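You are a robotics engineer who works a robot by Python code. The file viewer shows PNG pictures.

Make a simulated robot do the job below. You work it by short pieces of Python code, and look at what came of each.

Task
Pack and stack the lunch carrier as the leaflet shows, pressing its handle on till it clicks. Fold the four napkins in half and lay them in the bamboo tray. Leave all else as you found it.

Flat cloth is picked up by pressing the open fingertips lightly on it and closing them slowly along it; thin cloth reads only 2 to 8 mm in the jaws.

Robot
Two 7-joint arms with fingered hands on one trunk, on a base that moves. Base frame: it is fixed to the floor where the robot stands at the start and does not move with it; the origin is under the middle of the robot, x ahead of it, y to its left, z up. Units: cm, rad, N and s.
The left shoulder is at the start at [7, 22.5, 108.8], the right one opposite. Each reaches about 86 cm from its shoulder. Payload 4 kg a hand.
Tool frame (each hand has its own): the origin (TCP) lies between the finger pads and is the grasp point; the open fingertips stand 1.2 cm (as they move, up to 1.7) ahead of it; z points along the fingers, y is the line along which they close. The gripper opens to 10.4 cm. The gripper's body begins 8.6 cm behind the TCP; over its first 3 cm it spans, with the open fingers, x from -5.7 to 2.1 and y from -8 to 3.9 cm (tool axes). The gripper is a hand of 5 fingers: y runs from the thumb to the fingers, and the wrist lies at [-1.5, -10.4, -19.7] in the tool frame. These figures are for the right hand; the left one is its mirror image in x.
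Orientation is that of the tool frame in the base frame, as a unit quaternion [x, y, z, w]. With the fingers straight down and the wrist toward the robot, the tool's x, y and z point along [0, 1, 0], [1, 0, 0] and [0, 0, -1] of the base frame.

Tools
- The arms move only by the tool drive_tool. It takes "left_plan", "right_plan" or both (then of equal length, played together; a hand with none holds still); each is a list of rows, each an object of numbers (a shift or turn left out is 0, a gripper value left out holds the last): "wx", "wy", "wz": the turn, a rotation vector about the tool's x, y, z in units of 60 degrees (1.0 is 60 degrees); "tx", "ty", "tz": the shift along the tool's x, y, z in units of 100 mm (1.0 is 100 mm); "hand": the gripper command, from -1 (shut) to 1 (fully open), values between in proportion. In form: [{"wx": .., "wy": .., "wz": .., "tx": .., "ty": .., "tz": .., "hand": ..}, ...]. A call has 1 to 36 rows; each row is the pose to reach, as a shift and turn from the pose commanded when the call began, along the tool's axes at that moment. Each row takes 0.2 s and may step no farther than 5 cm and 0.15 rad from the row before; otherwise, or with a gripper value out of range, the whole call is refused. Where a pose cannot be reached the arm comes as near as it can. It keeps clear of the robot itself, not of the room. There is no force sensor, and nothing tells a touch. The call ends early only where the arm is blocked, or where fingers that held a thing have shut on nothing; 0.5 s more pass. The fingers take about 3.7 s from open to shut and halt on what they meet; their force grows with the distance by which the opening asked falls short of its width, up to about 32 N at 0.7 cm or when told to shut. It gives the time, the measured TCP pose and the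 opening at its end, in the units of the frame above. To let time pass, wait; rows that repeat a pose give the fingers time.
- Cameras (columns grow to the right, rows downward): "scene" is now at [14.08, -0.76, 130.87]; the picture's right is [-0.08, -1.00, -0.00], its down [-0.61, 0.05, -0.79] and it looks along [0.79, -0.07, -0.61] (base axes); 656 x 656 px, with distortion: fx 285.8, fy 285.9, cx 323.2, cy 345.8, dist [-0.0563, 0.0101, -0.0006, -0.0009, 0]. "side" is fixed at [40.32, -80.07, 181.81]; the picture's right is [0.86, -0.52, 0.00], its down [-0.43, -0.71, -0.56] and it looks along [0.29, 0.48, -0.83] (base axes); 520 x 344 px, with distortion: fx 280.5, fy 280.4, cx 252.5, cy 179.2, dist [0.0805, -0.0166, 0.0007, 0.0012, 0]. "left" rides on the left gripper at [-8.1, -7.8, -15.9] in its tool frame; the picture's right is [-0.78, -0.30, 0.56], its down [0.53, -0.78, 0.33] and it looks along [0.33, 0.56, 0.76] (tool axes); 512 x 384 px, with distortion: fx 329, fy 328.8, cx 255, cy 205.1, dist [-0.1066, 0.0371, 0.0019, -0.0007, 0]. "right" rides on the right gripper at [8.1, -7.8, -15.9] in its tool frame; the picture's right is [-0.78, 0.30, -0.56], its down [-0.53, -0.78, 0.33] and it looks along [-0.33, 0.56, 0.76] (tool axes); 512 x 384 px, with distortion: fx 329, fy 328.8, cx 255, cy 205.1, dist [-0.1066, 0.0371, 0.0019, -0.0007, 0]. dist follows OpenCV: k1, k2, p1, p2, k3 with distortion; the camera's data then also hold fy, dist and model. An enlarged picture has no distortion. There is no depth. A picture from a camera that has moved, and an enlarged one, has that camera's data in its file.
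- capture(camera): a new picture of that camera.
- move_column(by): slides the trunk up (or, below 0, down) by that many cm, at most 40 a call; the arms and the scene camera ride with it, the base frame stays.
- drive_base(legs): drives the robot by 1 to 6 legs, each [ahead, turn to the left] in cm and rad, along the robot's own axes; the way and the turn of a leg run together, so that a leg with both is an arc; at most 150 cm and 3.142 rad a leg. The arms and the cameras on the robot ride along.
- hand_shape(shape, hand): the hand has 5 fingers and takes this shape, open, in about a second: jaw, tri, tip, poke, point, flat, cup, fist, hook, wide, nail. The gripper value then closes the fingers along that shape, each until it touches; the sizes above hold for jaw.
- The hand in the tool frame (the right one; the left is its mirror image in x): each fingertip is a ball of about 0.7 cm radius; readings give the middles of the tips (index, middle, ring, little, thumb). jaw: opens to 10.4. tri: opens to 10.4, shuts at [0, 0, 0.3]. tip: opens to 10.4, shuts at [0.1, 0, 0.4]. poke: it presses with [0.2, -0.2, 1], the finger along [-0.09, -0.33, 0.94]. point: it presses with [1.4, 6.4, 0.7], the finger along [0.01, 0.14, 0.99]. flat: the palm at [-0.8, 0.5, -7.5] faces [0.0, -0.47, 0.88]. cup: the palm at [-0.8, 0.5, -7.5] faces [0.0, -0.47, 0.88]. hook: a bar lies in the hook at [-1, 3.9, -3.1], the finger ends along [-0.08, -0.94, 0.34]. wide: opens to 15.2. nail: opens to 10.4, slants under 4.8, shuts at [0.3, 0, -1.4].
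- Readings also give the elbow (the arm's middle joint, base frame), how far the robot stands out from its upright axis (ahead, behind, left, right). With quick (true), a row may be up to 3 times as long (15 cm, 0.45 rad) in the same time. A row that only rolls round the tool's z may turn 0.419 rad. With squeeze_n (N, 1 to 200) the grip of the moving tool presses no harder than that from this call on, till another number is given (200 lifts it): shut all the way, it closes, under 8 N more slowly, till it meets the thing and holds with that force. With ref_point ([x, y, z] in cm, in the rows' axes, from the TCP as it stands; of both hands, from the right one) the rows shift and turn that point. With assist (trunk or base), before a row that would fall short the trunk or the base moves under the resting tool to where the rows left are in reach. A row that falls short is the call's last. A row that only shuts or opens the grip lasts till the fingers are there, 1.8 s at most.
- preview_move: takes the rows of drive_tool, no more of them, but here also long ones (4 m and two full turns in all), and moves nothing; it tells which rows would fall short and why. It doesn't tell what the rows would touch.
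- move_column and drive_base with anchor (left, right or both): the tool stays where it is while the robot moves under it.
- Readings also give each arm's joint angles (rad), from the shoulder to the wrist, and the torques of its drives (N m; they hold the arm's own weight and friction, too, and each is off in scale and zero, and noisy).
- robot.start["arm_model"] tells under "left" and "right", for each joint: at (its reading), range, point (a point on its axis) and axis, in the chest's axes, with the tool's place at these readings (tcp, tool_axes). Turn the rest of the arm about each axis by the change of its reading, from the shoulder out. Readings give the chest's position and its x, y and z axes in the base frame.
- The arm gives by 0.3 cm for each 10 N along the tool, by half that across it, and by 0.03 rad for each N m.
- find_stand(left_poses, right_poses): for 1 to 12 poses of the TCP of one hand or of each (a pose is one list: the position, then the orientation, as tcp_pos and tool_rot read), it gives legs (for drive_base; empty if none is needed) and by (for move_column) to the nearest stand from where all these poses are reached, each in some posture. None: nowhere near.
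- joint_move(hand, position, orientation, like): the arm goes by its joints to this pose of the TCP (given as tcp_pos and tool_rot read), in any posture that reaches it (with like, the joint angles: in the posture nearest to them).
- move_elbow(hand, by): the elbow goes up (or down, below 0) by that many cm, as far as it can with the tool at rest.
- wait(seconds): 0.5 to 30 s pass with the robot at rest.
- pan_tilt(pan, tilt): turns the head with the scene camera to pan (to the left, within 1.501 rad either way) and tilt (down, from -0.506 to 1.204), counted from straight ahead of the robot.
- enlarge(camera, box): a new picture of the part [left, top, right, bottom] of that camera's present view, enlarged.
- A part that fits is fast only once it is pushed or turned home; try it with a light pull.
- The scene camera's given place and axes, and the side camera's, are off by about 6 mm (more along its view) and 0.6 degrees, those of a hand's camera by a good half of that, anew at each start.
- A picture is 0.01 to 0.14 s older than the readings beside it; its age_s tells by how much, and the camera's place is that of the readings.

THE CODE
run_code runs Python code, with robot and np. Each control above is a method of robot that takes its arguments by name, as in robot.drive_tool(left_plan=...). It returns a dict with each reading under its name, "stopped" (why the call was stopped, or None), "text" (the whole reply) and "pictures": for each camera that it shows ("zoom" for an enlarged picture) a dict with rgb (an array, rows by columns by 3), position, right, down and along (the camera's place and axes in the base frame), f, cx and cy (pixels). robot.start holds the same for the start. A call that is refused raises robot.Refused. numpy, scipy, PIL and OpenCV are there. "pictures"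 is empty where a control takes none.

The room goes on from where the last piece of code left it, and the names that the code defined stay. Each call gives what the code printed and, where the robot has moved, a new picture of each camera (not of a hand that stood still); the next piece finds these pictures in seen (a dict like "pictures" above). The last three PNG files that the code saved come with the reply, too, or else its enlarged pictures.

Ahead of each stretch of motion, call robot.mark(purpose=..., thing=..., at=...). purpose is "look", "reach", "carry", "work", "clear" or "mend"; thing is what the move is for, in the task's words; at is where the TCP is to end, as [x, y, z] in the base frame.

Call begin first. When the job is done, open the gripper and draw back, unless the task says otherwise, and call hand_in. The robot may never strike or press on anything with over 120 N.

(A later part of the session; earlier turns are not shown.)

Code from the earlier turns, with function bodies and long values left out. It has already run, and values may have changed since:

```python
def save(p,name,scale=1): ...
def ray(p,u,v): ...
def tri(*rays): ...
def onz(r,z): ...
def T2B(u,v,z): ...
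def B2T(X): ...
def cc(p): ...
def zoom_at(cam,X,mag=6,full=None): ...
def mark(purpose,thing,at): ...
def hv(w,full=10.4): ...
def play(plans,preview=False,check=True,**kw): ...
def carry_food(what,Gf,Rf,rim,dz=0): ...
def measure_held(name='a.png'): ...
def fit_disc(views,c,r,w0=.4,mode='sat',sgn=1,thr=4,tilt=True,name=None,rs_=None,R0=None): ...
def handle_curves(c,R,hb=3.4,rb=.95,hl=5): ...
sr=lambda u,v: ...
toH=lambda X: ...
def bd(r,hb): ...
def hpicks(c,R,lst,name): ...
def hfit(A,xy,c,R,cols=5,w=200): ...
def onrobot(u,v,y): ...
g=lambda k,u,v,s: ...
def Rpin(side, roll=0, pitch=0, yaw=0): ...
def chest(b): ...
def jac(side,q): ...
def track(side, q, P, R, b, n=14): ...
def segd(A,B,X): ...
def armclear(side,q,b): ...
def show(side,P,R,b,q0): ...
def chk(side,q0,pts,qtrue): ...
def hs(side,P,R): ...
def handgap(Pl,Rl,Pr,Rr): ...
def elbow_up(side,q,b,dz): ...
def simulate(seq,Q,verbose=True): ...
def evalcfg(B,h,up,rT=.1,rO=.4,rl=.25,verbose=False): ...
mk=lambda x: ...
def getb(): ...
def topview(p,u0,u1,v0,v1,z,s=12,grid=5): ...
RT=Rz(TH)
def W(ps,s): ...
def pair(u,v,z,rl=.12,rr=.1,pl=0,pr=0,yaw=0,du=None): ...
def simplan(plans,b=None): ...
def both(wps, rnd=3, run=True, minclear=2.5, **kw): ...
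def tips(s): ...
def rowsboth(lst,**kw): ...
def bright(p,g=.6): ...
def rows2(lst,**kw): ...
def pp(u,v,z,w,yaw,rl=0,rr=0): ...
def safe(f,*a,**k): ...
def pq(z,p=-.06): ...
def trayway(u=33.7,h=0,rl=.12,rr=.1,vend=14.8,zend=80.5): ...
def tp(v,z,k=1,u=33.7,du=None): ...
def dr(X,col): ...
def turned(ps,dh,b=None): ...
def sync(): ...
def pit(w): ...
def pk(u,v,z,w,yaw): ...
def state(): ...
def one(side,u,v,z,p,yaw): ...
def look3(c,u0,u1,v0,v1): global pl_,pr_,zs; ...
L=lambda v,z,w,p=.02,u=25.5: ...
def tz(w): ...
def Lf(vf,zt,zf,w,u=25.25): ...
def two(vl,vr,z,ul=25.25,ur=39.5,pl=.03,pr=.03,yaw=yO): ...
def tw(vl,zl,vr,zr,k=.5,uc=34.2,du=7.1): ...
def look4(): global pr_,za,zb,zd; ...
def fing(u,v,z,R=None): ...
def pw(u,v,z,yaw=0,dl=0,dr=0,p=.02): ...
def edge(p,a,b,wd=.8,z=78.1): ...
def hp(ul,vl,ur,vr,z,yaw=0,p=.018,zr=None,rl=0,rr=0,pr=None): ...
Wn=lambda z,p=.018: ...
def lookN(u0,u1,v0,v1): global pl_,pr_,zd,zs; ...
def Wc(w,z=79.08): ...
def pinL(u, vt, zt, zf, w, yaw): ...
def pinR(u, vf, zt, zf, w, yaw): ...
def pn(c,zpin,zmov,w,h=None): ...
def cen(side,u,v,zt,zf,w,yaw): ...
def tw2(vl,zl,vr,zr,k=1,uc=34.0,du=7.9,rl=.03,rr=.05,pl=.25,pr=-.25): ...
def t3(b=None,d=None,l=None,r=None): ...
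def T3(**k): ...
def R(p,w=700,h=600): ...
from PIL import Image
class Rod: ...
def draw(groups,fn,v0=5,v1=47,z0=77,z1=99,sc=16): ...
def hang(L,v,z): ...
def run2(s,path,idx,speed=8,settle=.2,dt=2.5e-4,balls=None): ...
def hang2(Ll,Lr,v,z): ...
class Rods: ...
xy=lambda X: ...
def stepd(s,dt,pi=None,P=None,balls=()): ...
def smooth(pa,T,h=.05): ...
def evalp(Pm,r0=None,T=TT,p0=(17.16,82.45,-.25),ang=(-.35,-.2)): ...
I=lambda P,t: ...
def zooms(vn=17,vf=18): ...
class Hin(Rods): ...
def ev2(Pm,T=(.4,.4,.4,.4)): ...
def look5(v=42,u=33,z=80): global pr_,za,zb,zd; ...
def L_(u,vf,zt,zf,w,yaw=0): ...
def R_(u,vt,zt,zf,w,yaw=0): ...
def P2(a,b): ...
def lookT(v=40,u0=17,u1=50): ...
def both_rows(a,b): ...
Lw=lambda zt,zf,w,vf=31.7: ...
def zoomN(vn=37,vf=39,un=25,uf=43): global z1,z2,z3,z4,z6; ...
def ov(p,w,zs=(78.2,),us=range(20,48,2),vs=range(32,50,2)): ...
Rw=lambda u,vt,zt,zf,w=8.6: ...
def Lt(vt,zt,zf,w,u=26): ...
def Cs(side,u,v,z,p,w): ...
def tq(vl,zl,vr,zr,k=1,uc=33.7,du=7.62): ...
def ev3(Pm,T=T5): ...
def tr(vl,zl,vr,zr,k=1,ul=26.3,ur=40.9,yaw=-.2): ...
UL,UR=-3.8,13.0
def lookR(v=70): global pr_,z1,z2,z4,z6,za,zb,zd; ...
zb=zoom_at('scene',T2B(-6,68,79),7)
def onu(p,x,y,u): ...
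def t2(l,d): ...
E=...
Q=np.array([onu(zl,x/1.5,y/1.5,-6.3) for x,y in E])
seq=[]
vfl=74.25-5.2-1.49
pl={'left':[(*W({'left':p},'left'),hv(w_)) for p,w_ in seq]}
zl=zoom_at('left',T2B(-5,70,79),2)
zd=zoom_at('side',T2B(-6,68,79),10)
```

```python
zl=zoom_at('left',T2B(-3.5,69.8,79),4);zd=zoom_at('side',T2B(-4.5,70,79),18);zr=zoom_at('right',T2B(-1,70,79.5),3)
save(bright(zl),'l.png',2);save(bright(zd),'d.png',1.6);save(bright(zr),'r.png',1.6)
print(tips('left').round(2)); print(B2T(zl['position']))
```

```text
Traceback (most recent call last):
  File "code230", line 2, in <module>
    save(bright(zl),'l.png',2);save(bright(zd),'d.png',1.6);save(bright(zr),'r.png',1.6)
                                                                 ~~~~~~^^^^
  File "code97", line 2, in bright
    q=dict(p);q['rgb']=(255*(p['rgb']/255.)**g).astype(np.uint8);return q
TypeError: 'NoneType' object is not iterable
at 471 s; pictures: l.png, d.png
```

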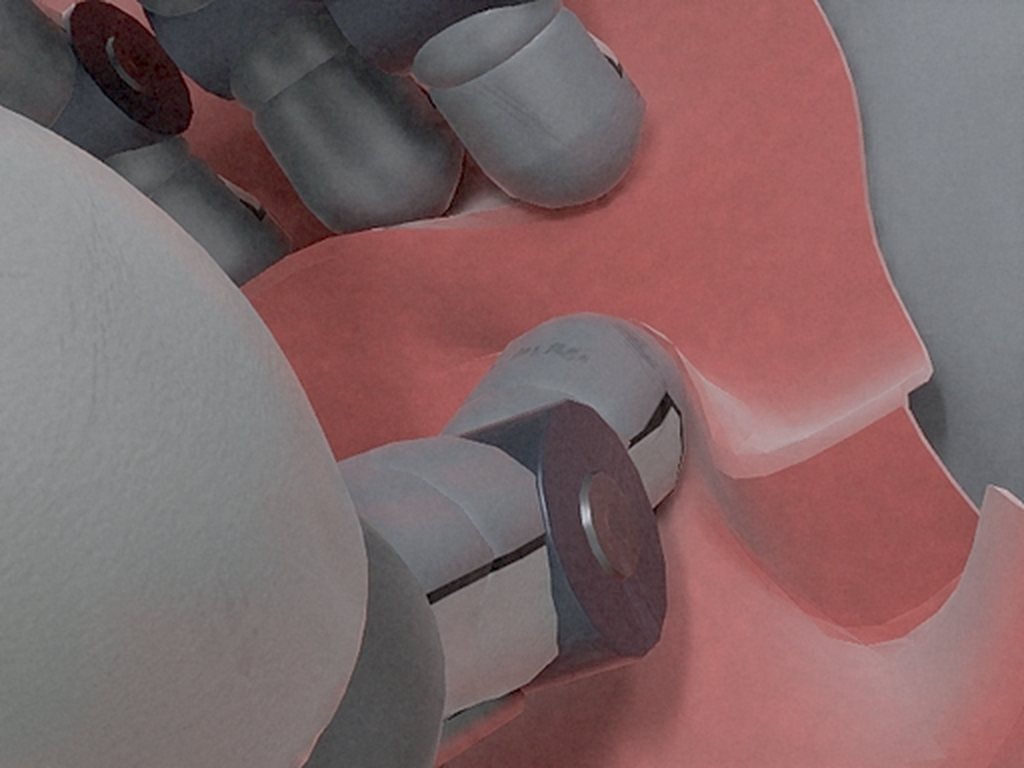

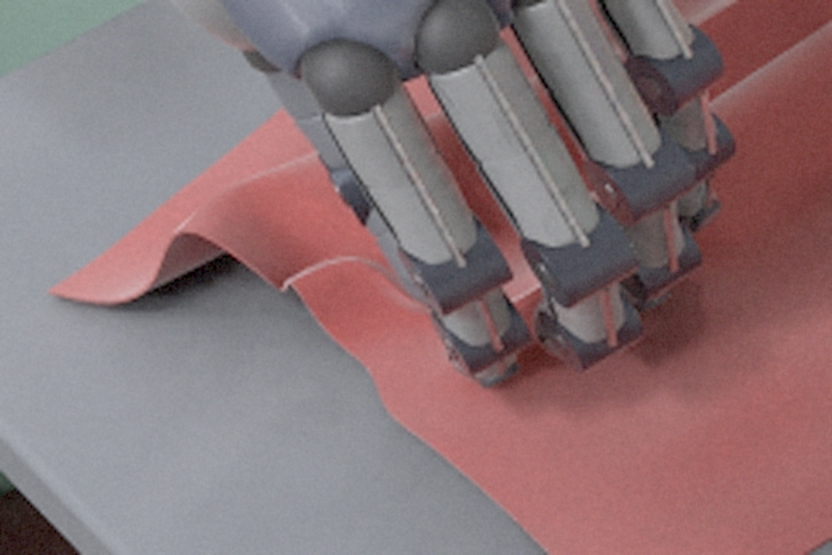

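```python
mark('mend','red napkin',T2B(UL,71,79.2))
seq=[]
for a in np.linspace(0,1,9)[1:]:
    w=3.2+2.6*a;seq.append((L_(UL,vfl-0.5+0.9*min(1,a*2),78.52,78.68,w),w))
pl={'left':[(*W({'left':p},'left'),hv(w_)) for p,w_ in seq]}
simplan(pl)
safe(play,pl);state();lookR()
zl=zoom_at('left',T2B(-5,71,79),2);zd=zoom_at('side',T2B(-6,70,79),12)
Image.fromarray(np.hstack([R(zl,780)[:520],R(zd,780)[:520]])).save('b2.png')
```

```text
sim left clear 64.3 margin (0.55, 3) j6min 0.24 err 0.0 q [ 0.69  1.1  -1.98  1.83  1.85 -0.27 -1.67]
left t 472.8 at [45.42 45.05 79.34] err [ 0.042 -0.388  0.403] rot err [0.004 0.003 0.001] open 6.45 q [0.709, 1.1, -1.997, 1.852, 1.798, -0.265, -1.613] chest z 136.25
left open 6.45 tcp [-3.84 71.19 79.34] tips [[-4.45, 67.54, 79.11], [-2.72, 67.57, 79.08], [-3.71, 75.09, 78.88]] tq [ 2.07 12.88 -1.64 -8.08 -0.84 -0.27 -0.11]
right open 4.94 tcp [12.87 72.97 79.28] tips [[12.21, 76.22, 79.02], [13.93, 76.13, 78.94], [12.79, 69.84, 78.83]] tq [ 1.03 -4.49 -0.87 -1.05 -0.15 -0.37 -0.16]
at 473 s; pictures: scene, left, side, t.png, b.png, b2.png
```

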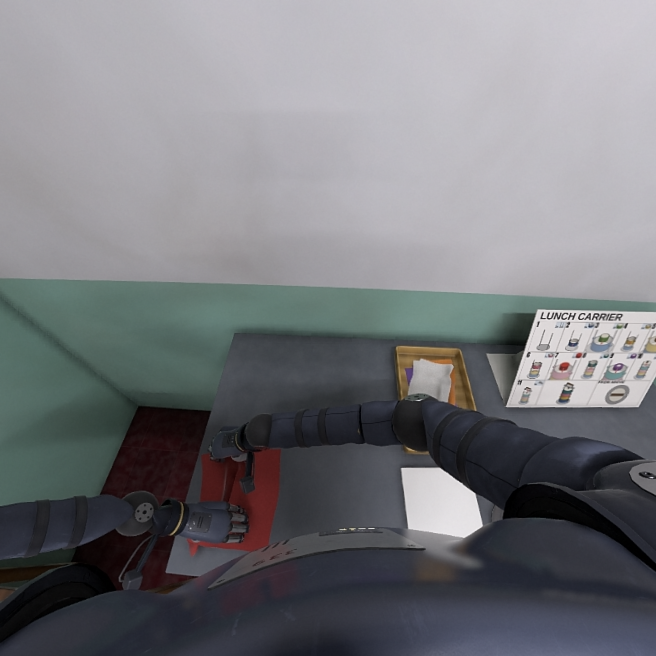

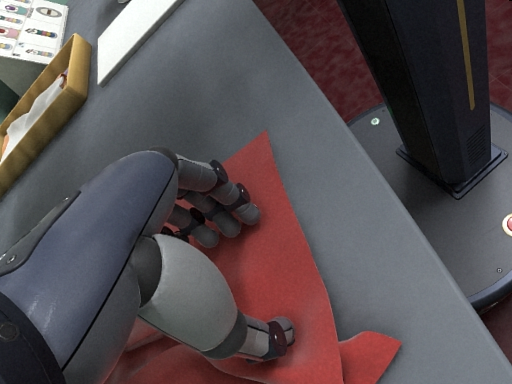

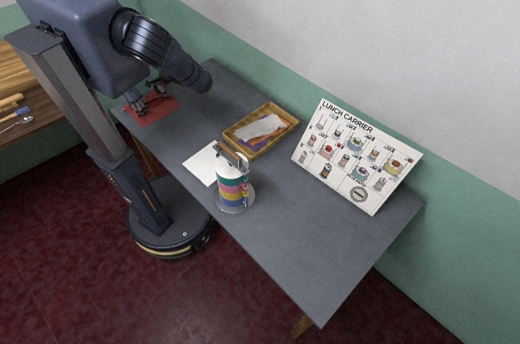

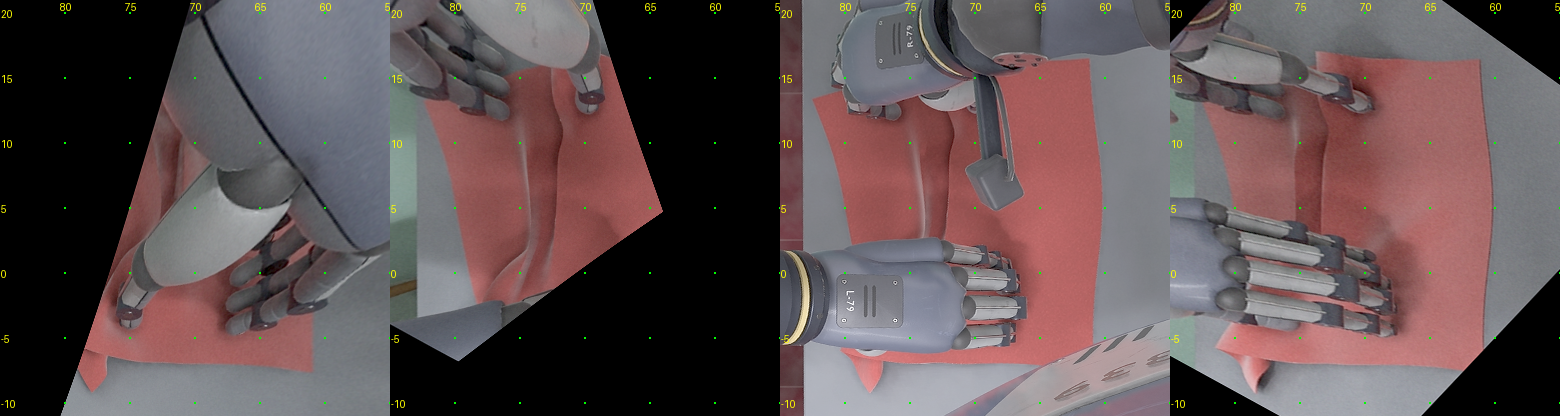

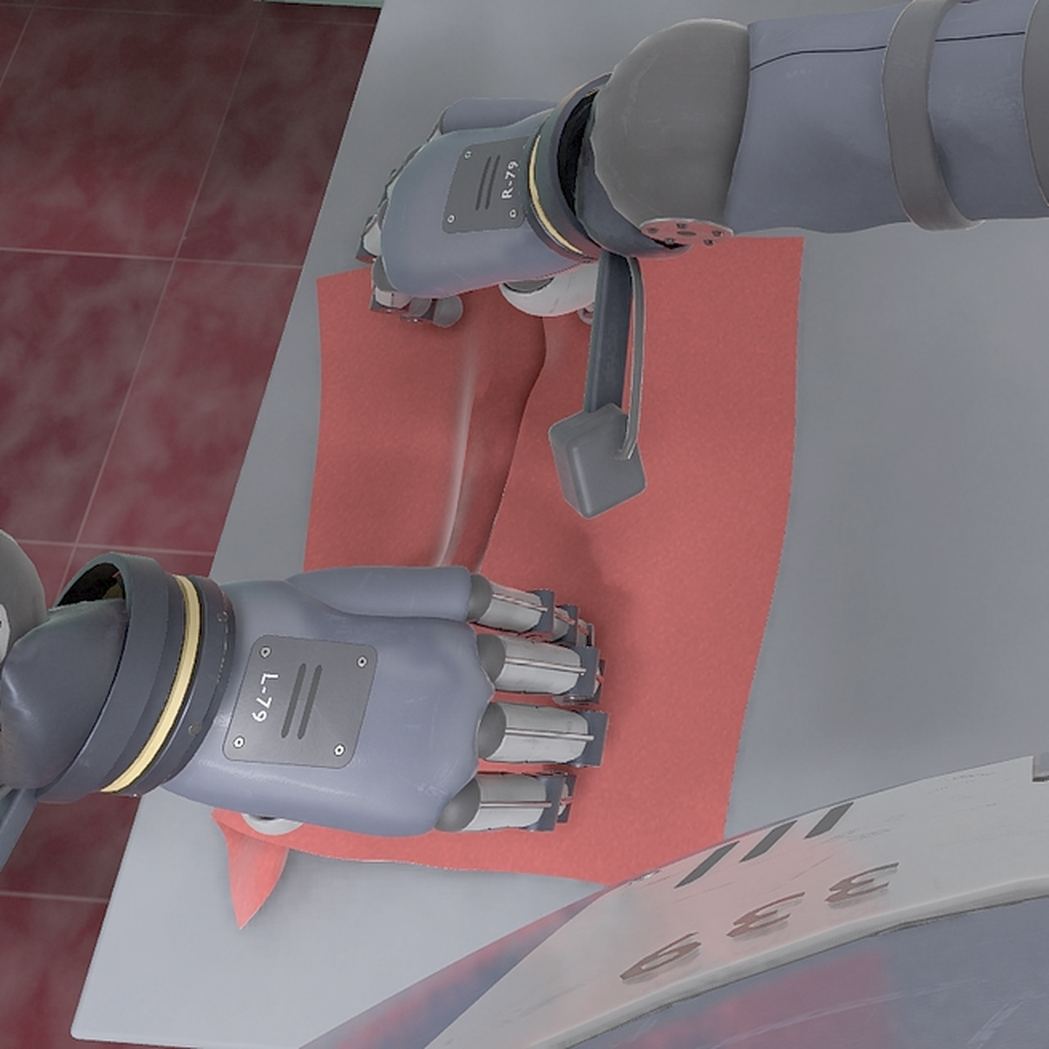

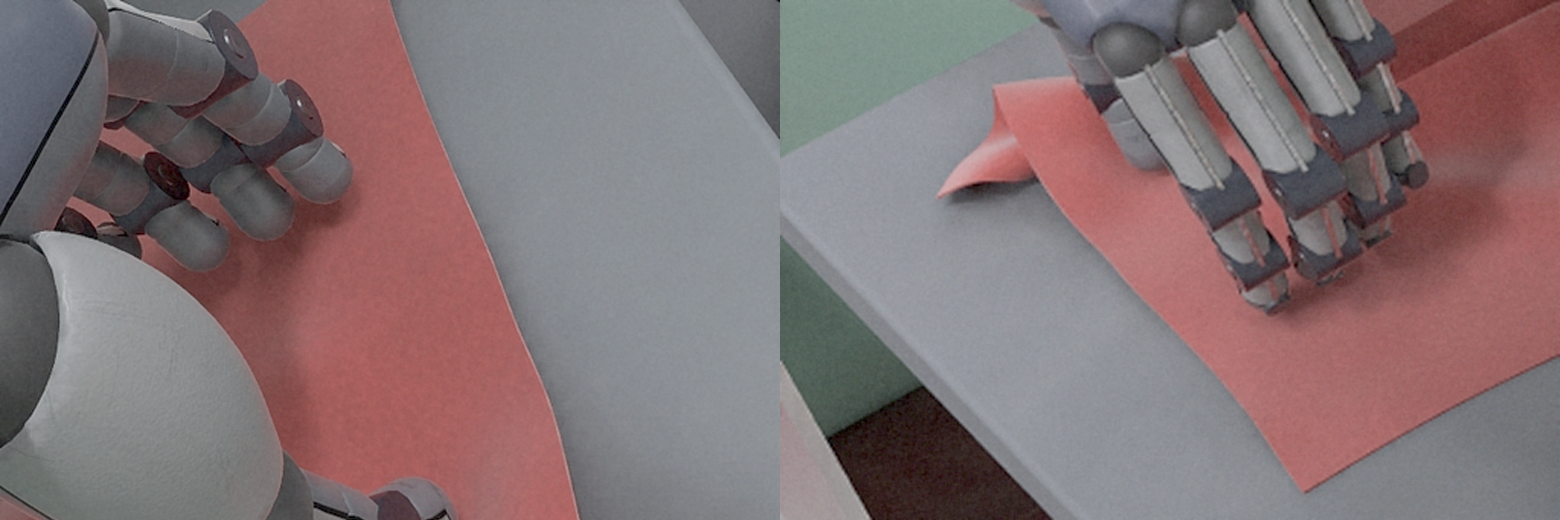

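```python
mark('work','red napkin',T2B(UL,73,79.1))
seq=[]
for w,vt,zt,zf in [(5.8,75.15,78.66,79.1),(5.35,75.1,78.68,79.3),(4.9,75.1,78.68,79.3),(4.45,75.1,78.68,79.2),(4.45,75.1,78.68,78.9),(4.45,75.1,78.66,78.65),(4.45,75.1,78.64,78.52),(4.45,75.1,78.64,78.52)]:
    seq.append((pinL(UL,vt,zt,zf,w,0),w))
for w in (4.1,4.1,3.75,3.75,3.4,3.4,3.05,3.05,2.7,2.7): seq.append((pinL(UL,75.1,78.64,78.52,w,0),w))
pl={'left':[(*W({'left':p},'left'),hv(w_)) for p,w_ in seq]}
simplan(pl)
safe(play,pl);state();lookR()
zl=zoom_at('left',T2B(-4.5,72.5,79),2.2);zd=zoom_at('side',T2B(-6,72,79),12)
Image.fromarray(np.hstack([R(zl,780)[:520],R(zd,780)[:520]])).save('b2.png')
```

```text
sim left clear 64.1 margin (0.5, 3) j6min 0.24 err 0.0 q [ 0.74  1.11 -2.03  1.84  1.79 -0.26 -1.61]
left t 477.1 at [45.07 46.55 79.17] err [-0.007 -0.255  0.245] rot err [-0.006  0.002  0.001] open 2.19 q [0.745, 1.112, -2.037, 1.845, 1.778, -0.26, -1.593] chest z 136.34
left open 2.19 tcp [-3.86 72.73 79.17] tips [[-4.51, 70.93, 78.85], [-2.82, 71.01, 78.81], [-3.97, 73.75, 79.08]] tq [ 1.1   9.78 -0.16 -3.93 -0.02 -0.7  -0.06]
right open 4.94 tcp [12.86 73.05 79.33] tips [[12.19, 76.31, 79.07], [13.91, 76.21, 78.98], [12.89, 69.77, 78.91]] tq [ 0.96 -4.21 -1.   -1.33 -0.27 -0.52 -0.16]
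at 477 s; pictures: scene, left, side, t.png, b.png, b2.png
```

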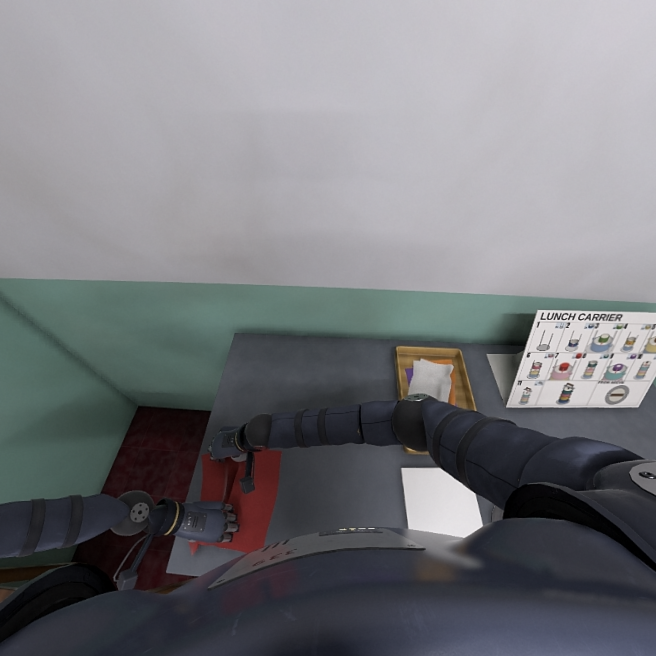

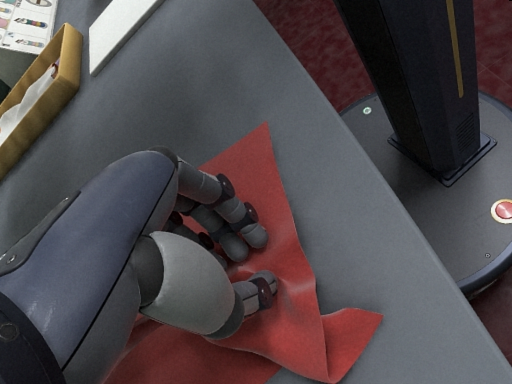

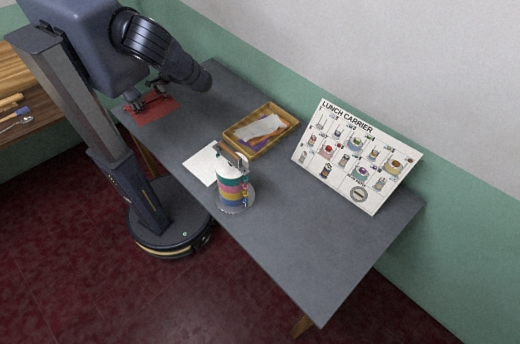

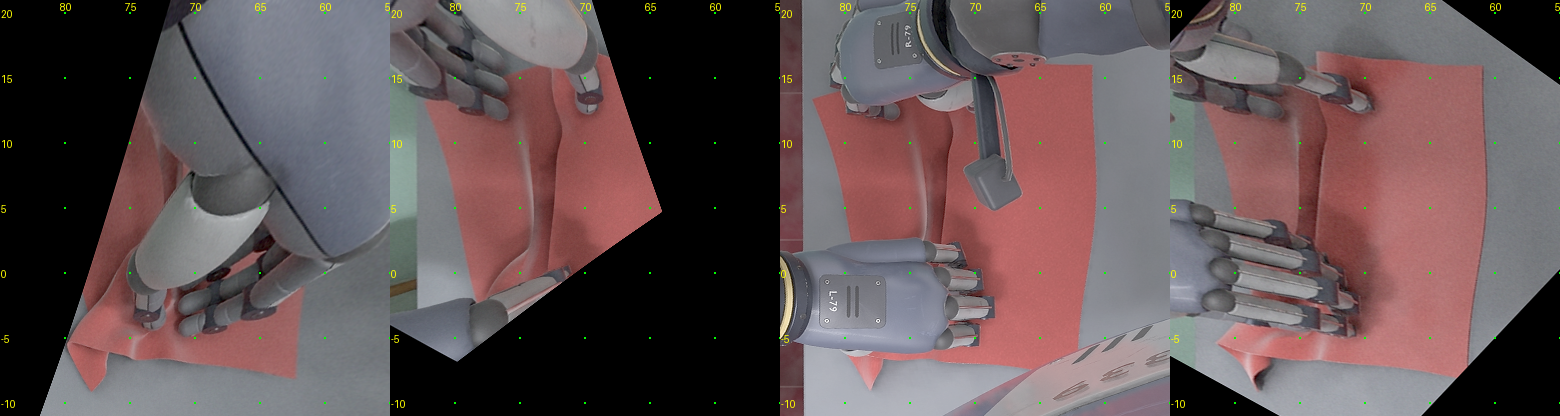

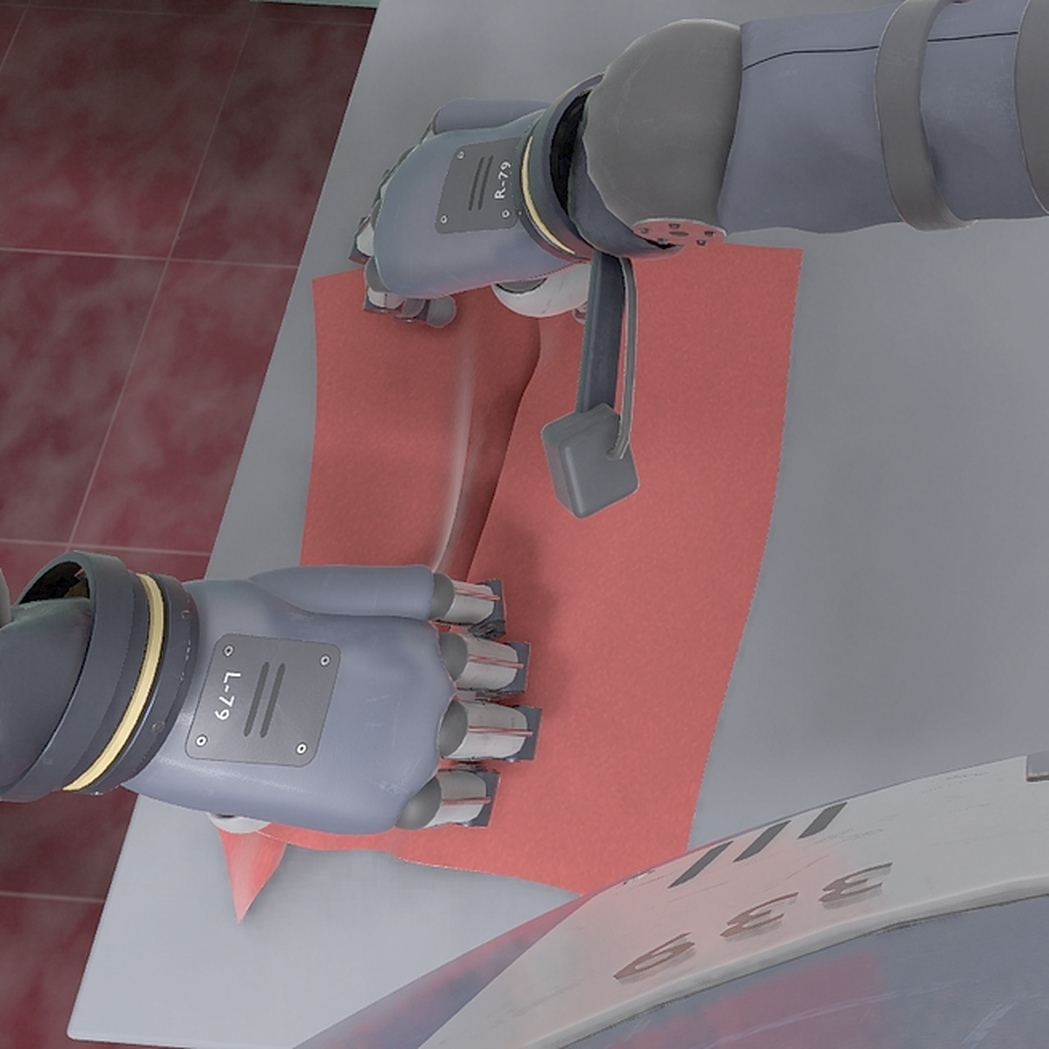

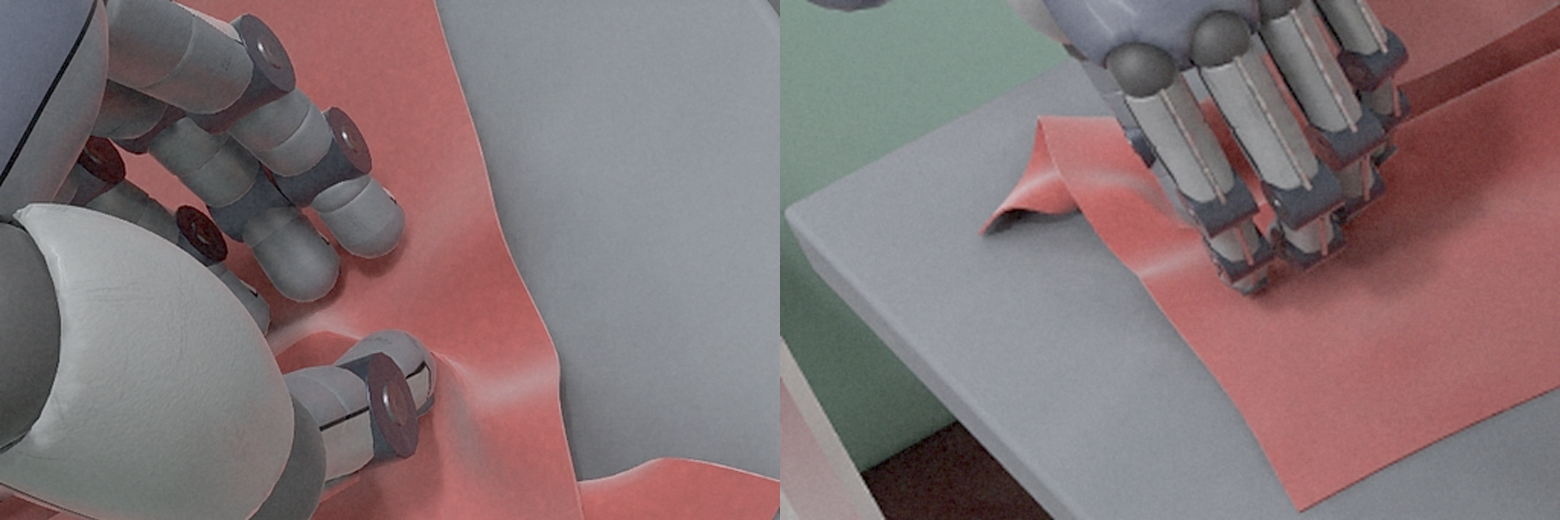

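```python
mark('mend','red napkin',T2B(UL,67.2,79.1))
seq=[(pinL(UL,vt,78.64,78.52,2.7,0),2.7) for vt in np.linspace(75.1,69.4,10)[1:]]
pl={'left':[(*W({'left':p},'left'),hv(w_)) for p,w_ in seq]}
simplan(pl)
safe(play,pl);state();lookR(68)
zl=zoom_at('left',T2B(-4.5,68,79),1.6);zd=zoom_at('side',T2B(-6,68,79),10)
Image.fromarray(np.hstack([R(zl,780)[:520],R(zd,780)[:520]])).save('b2.png')
```

```text
sim left clear 64.3 margin (0.44, 3) j6min 0.19 err 0.0 q [ 0.7   1.   -2.01  1.9   1.15 -0.25 -0.92]
left t 479.6 at [46.23 41.87 79.22] err [-0.074  0.631  0.295] rot err [0.022 0.005 0.003] open 2.05 q [0.646, 1.031, -1.934, 1.92, 1.1, -0.309, -0.904] chest z 136.28
left open 2.05 tcp [-3.74 67.91 79.22] tips [[-4.33, 66.44, 78.89], [-2.66, 66.32, 78.9], [-3.7, 71.28, 78.77]] tq [-1.92  1.    0.07 -1.16  0.64  0.69  0.01]
right open 5.0 tcp [12.89 73.09 79.28] tips [[12.22, 76.35, 79.01], [13.94, 76.26, 78.92], [12.92, 69.82, 78.87]] tq [ 0.58 -4.23 -0.92 -0.88 -0.17 -0.25 -0.11]
at 480 s; pictures: scene, left, side, t.png, b.png, b2.png
```

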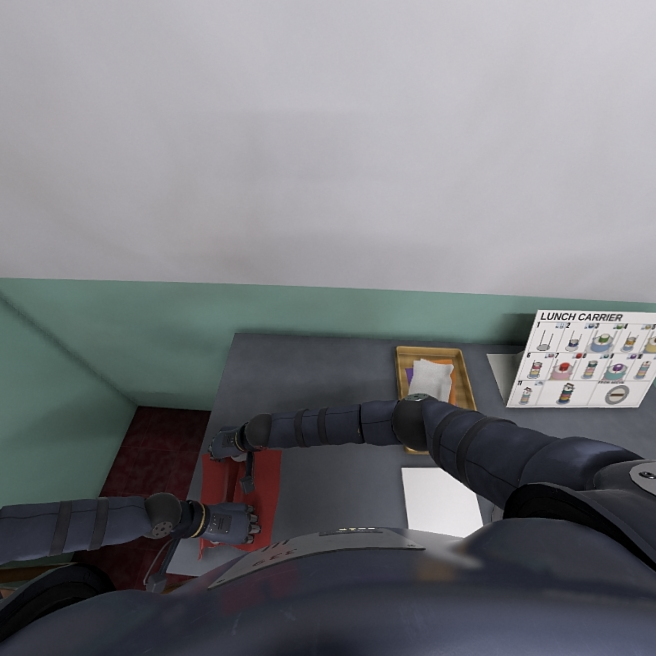

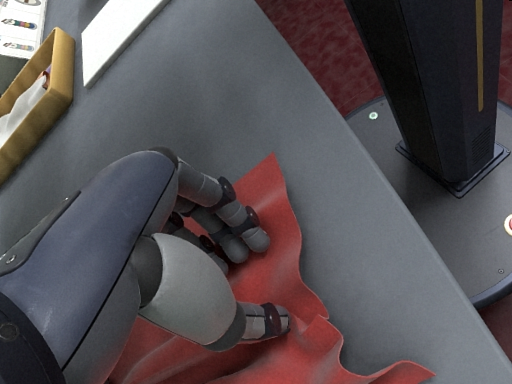

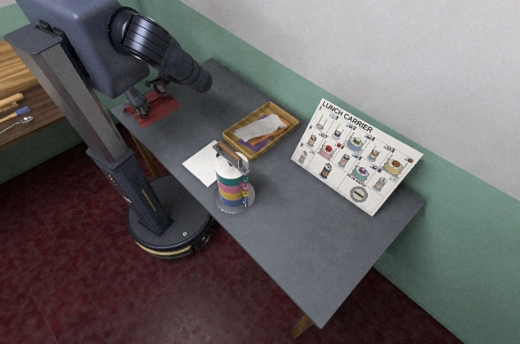

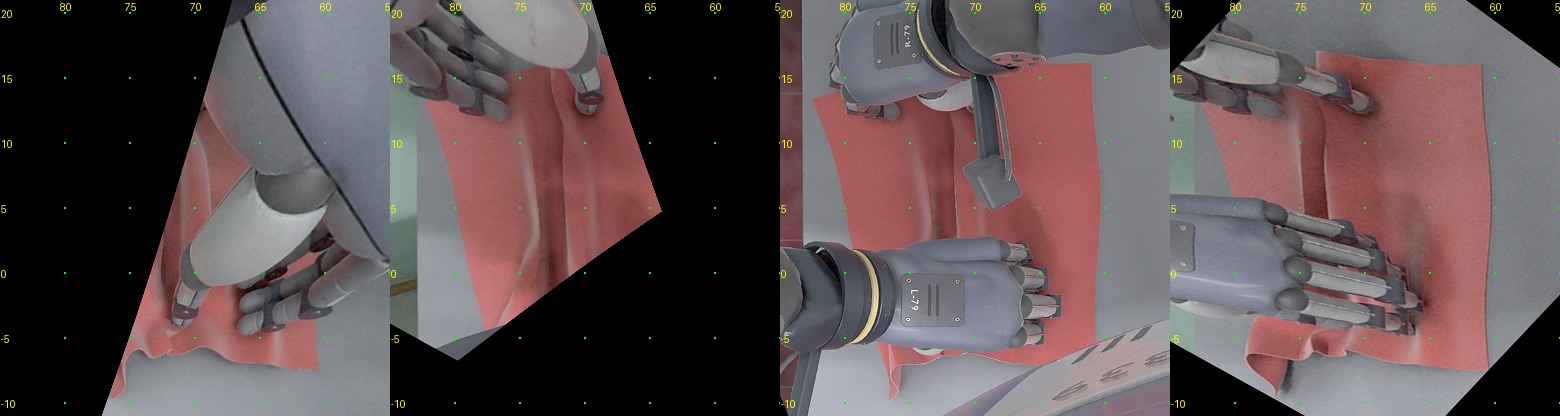

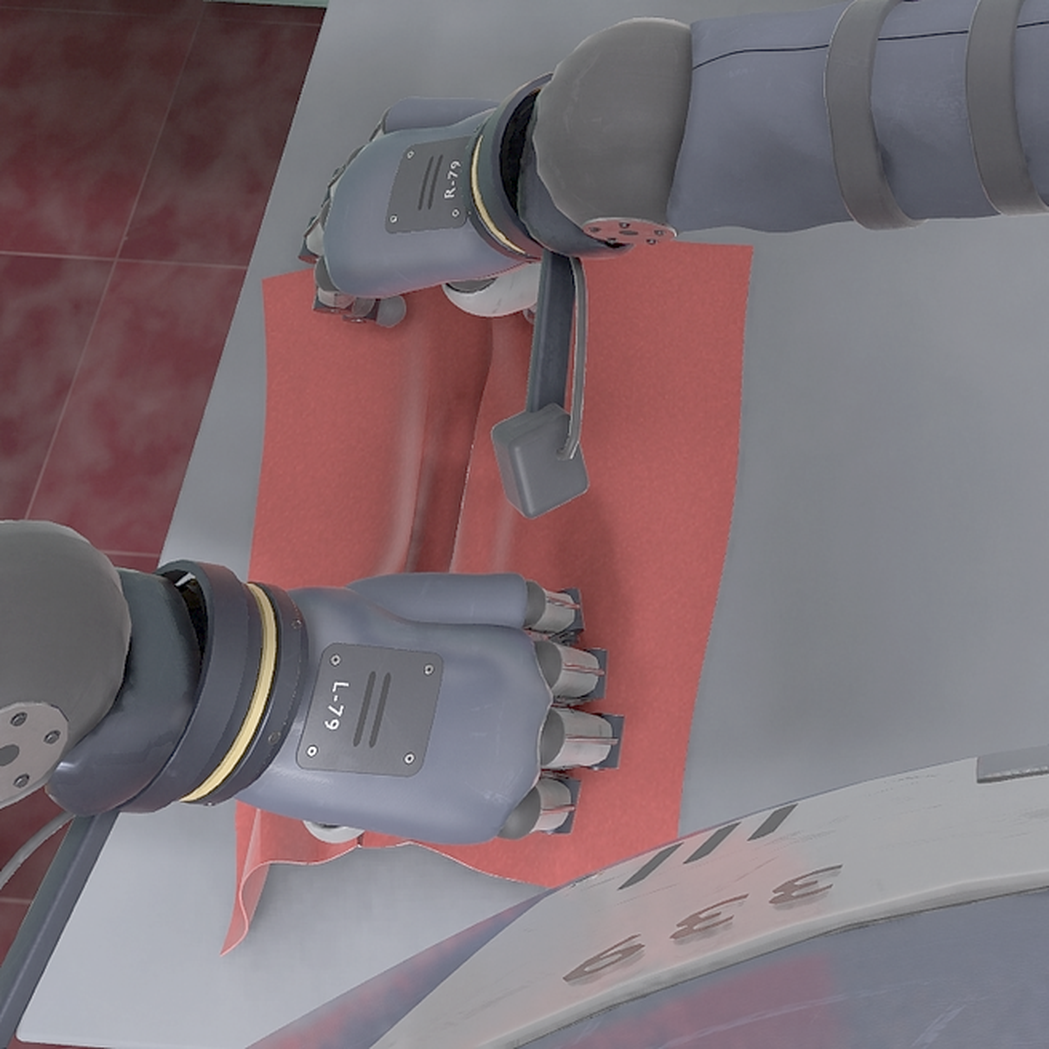

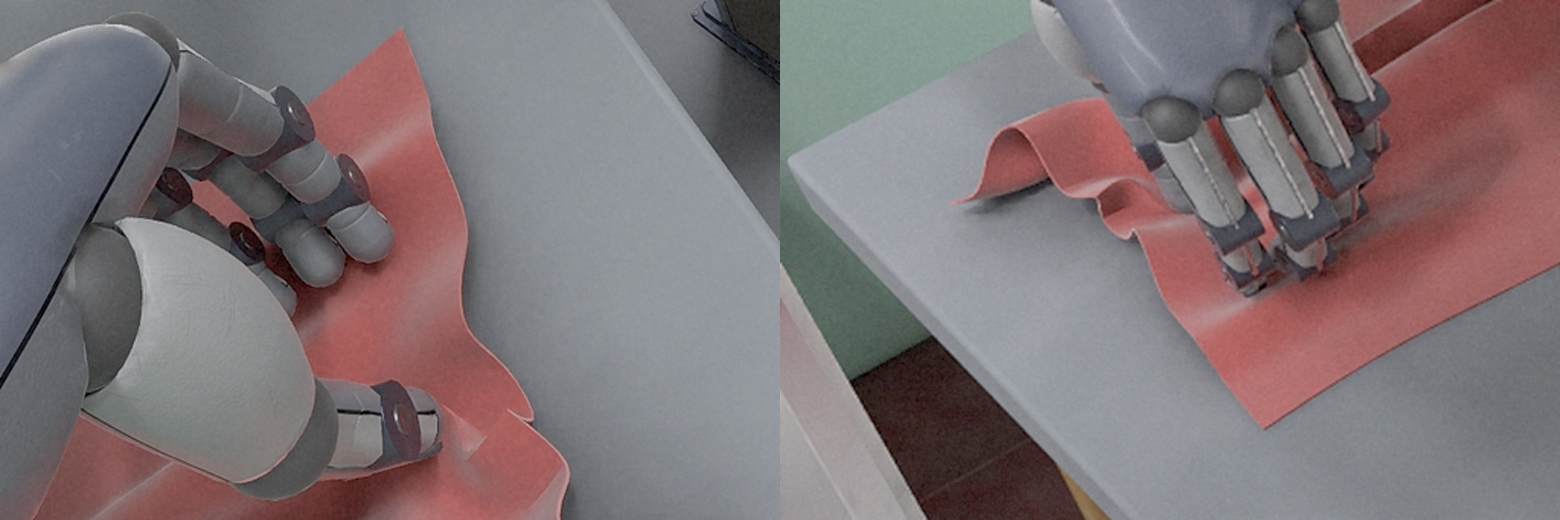

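```python
mark('mend','red napkin',T2B(UL,69,83))
seq=[Cs('left',UL,67.9,79.5,0.0,2.7),Cs('left',UL,68.1,80.2,0.0,2.7),Cs('left',UL,68.3,81.1,0.0,3.2),Cs('left',UL,68.6,82.0,0.0,4.0),Cs('left',UL,68.9,82.7,0.0,4.8),Cs('left',UL,69.1,83.1,0.0,5.6),Cs('left',UL,69.3,83.2,0.0,6.4)]
pl={'left':[(*W({'left':p},'left'),hv(w_)) for p,w_ in seq]}
simplan(pl)
safe(play,pl);state();lookR(68)
zl=zoom_at('left',T2B(-4.5,69,79),1.4);zd=zoom_at('side',T2B(-5,69,79),10)
Image.fromarray(np.hstack([R(zl,780)[:520],R(zd,780)[:520]])).save('b2.png')
```

```text
sim left clear 64.4 margin (0.47, 4) j6min 0.28 err 0.0 q [ 0.75  1.14 -1.98  2.04  1.22 -0.33 -1.01]
left t 481.6 at [45.86 43.19 83.22] err [-0.009 -0.022  0.02 ] rot err [-0.002 -0.    -0.001] open 6.21 q [0.749, 1.145, -1.986, 2.039, 1.229, -0.328, -1.016] chest z 136.28
left open 6.21 tcp [-3.81 69.28 83.22] tips [[-4.51, 65.4, 82.81], [-2.72, 65.42, 82.84], [-3.81, 73.2, 82.94]] tq [ 0.51  7.59  0.26 -1.02  0.41 -0.21  0.05]
right open 4.97 tcp [12.9  73.04 79.26] tips [[12.23, 76.3, 79.0], [13.95, 76.21, 78.91], [12.93, 69.76, 78.84]] tq [ 0.63 -4.6  -0.59 -0.78 -0.33 -0.25 -0.13]
at 482 s; pictures: scene, left, side, t.png, b.png, b2.png
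```

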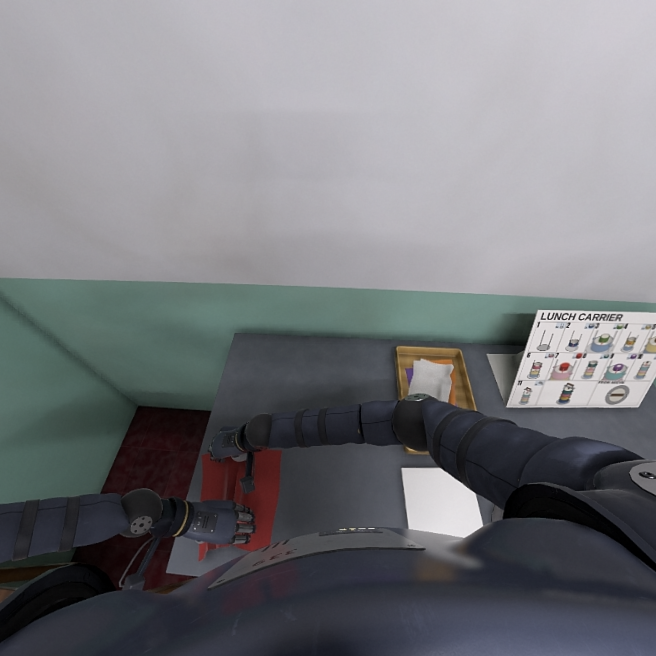

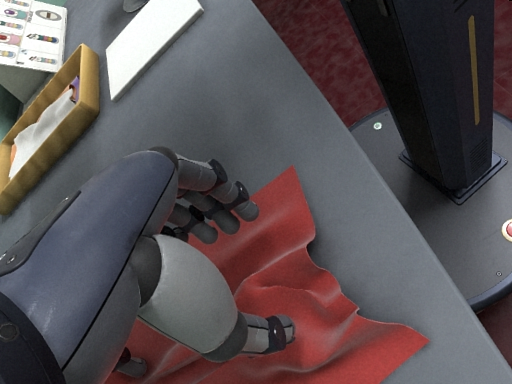

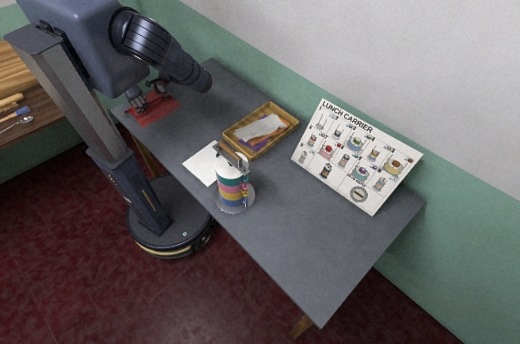

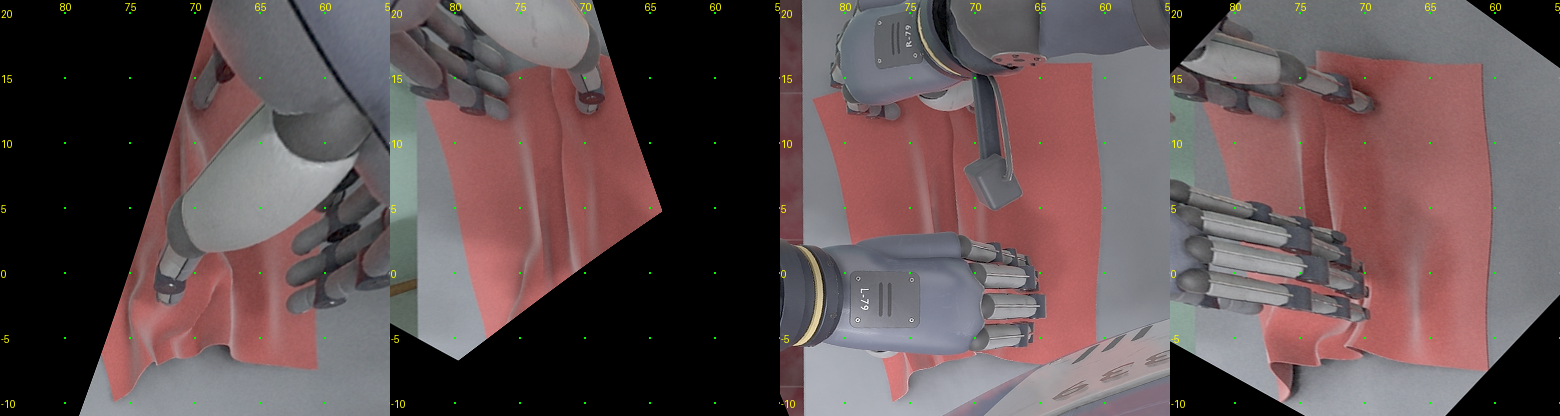

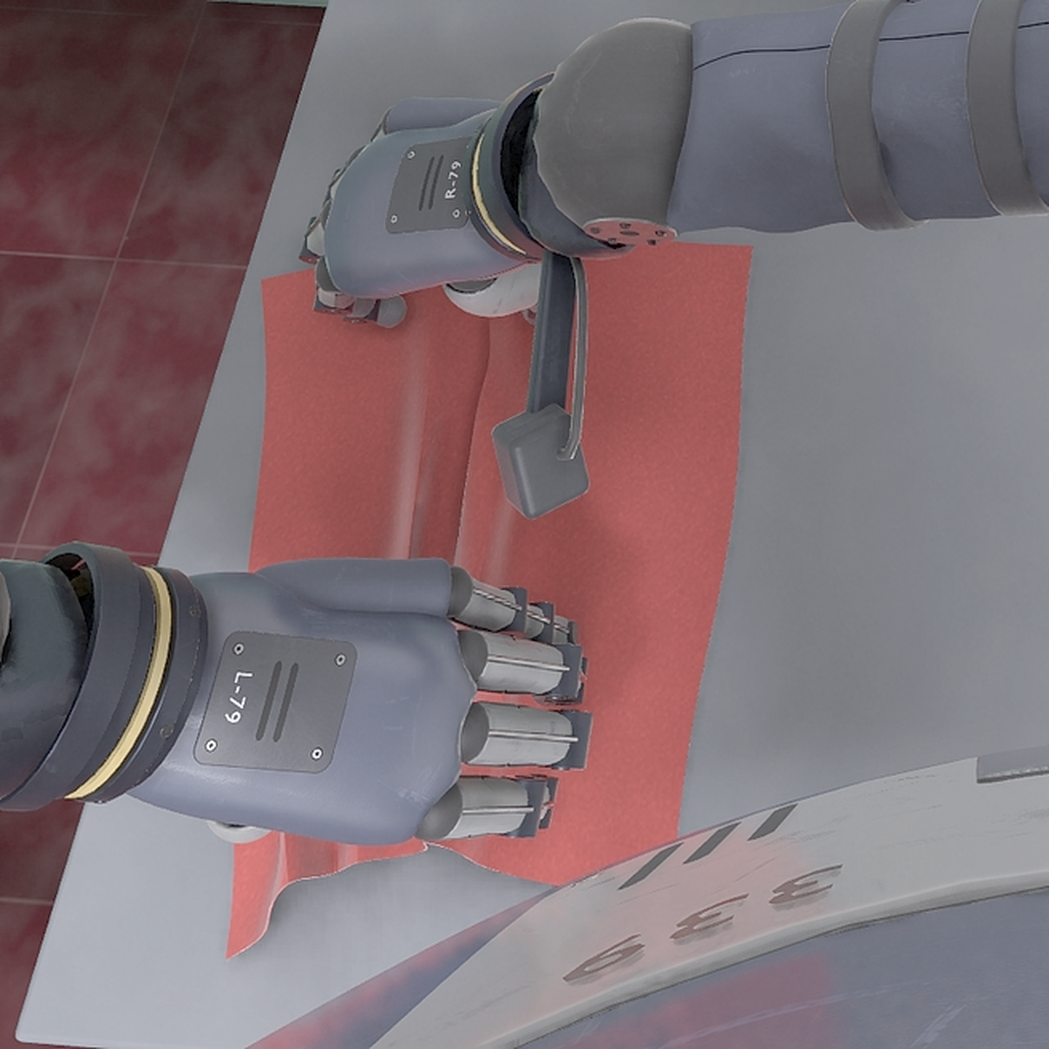

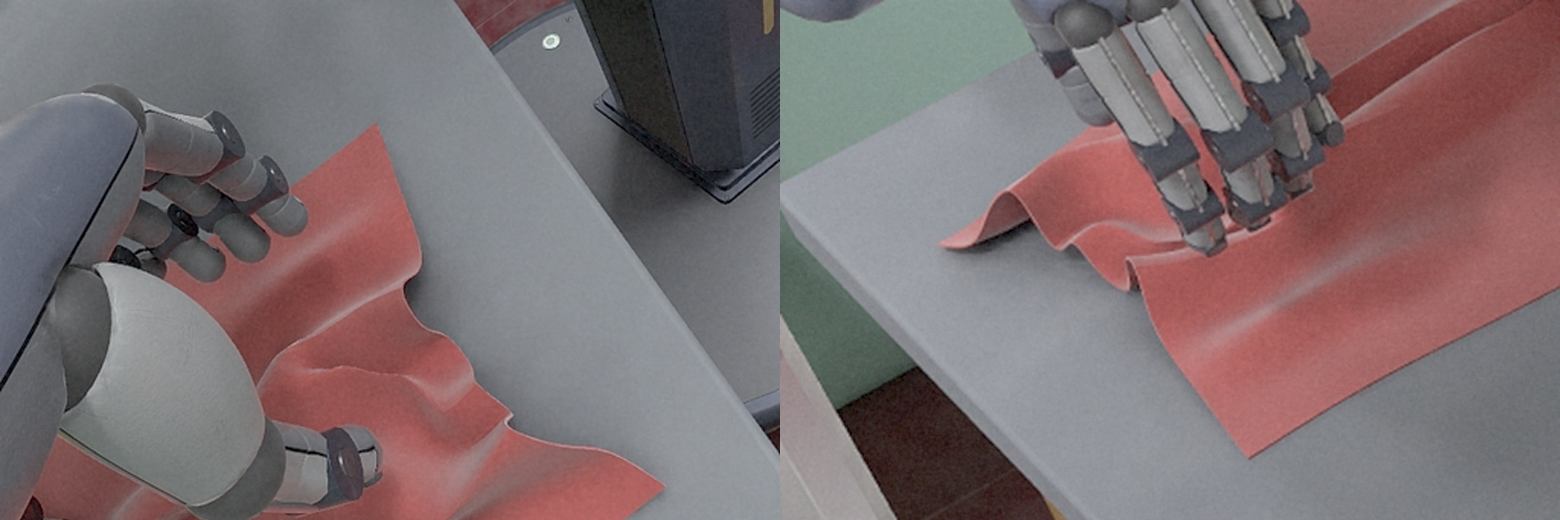

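```python
zl=zoom_at('left',T2B(-4,69,79.5),2.0);zd=zoom_at('side',T2B(-5,69,79.5),14);zb=zoom_at('scene',T2B(-6,69,79),7)
save(bright(zl),'l.png',2.5);save(bright(zd),'d.png',2.5);save(bright(zb),'b.png',1.5)
```

```text
at 482 s; pictures: l.png, d.png, b.png
```

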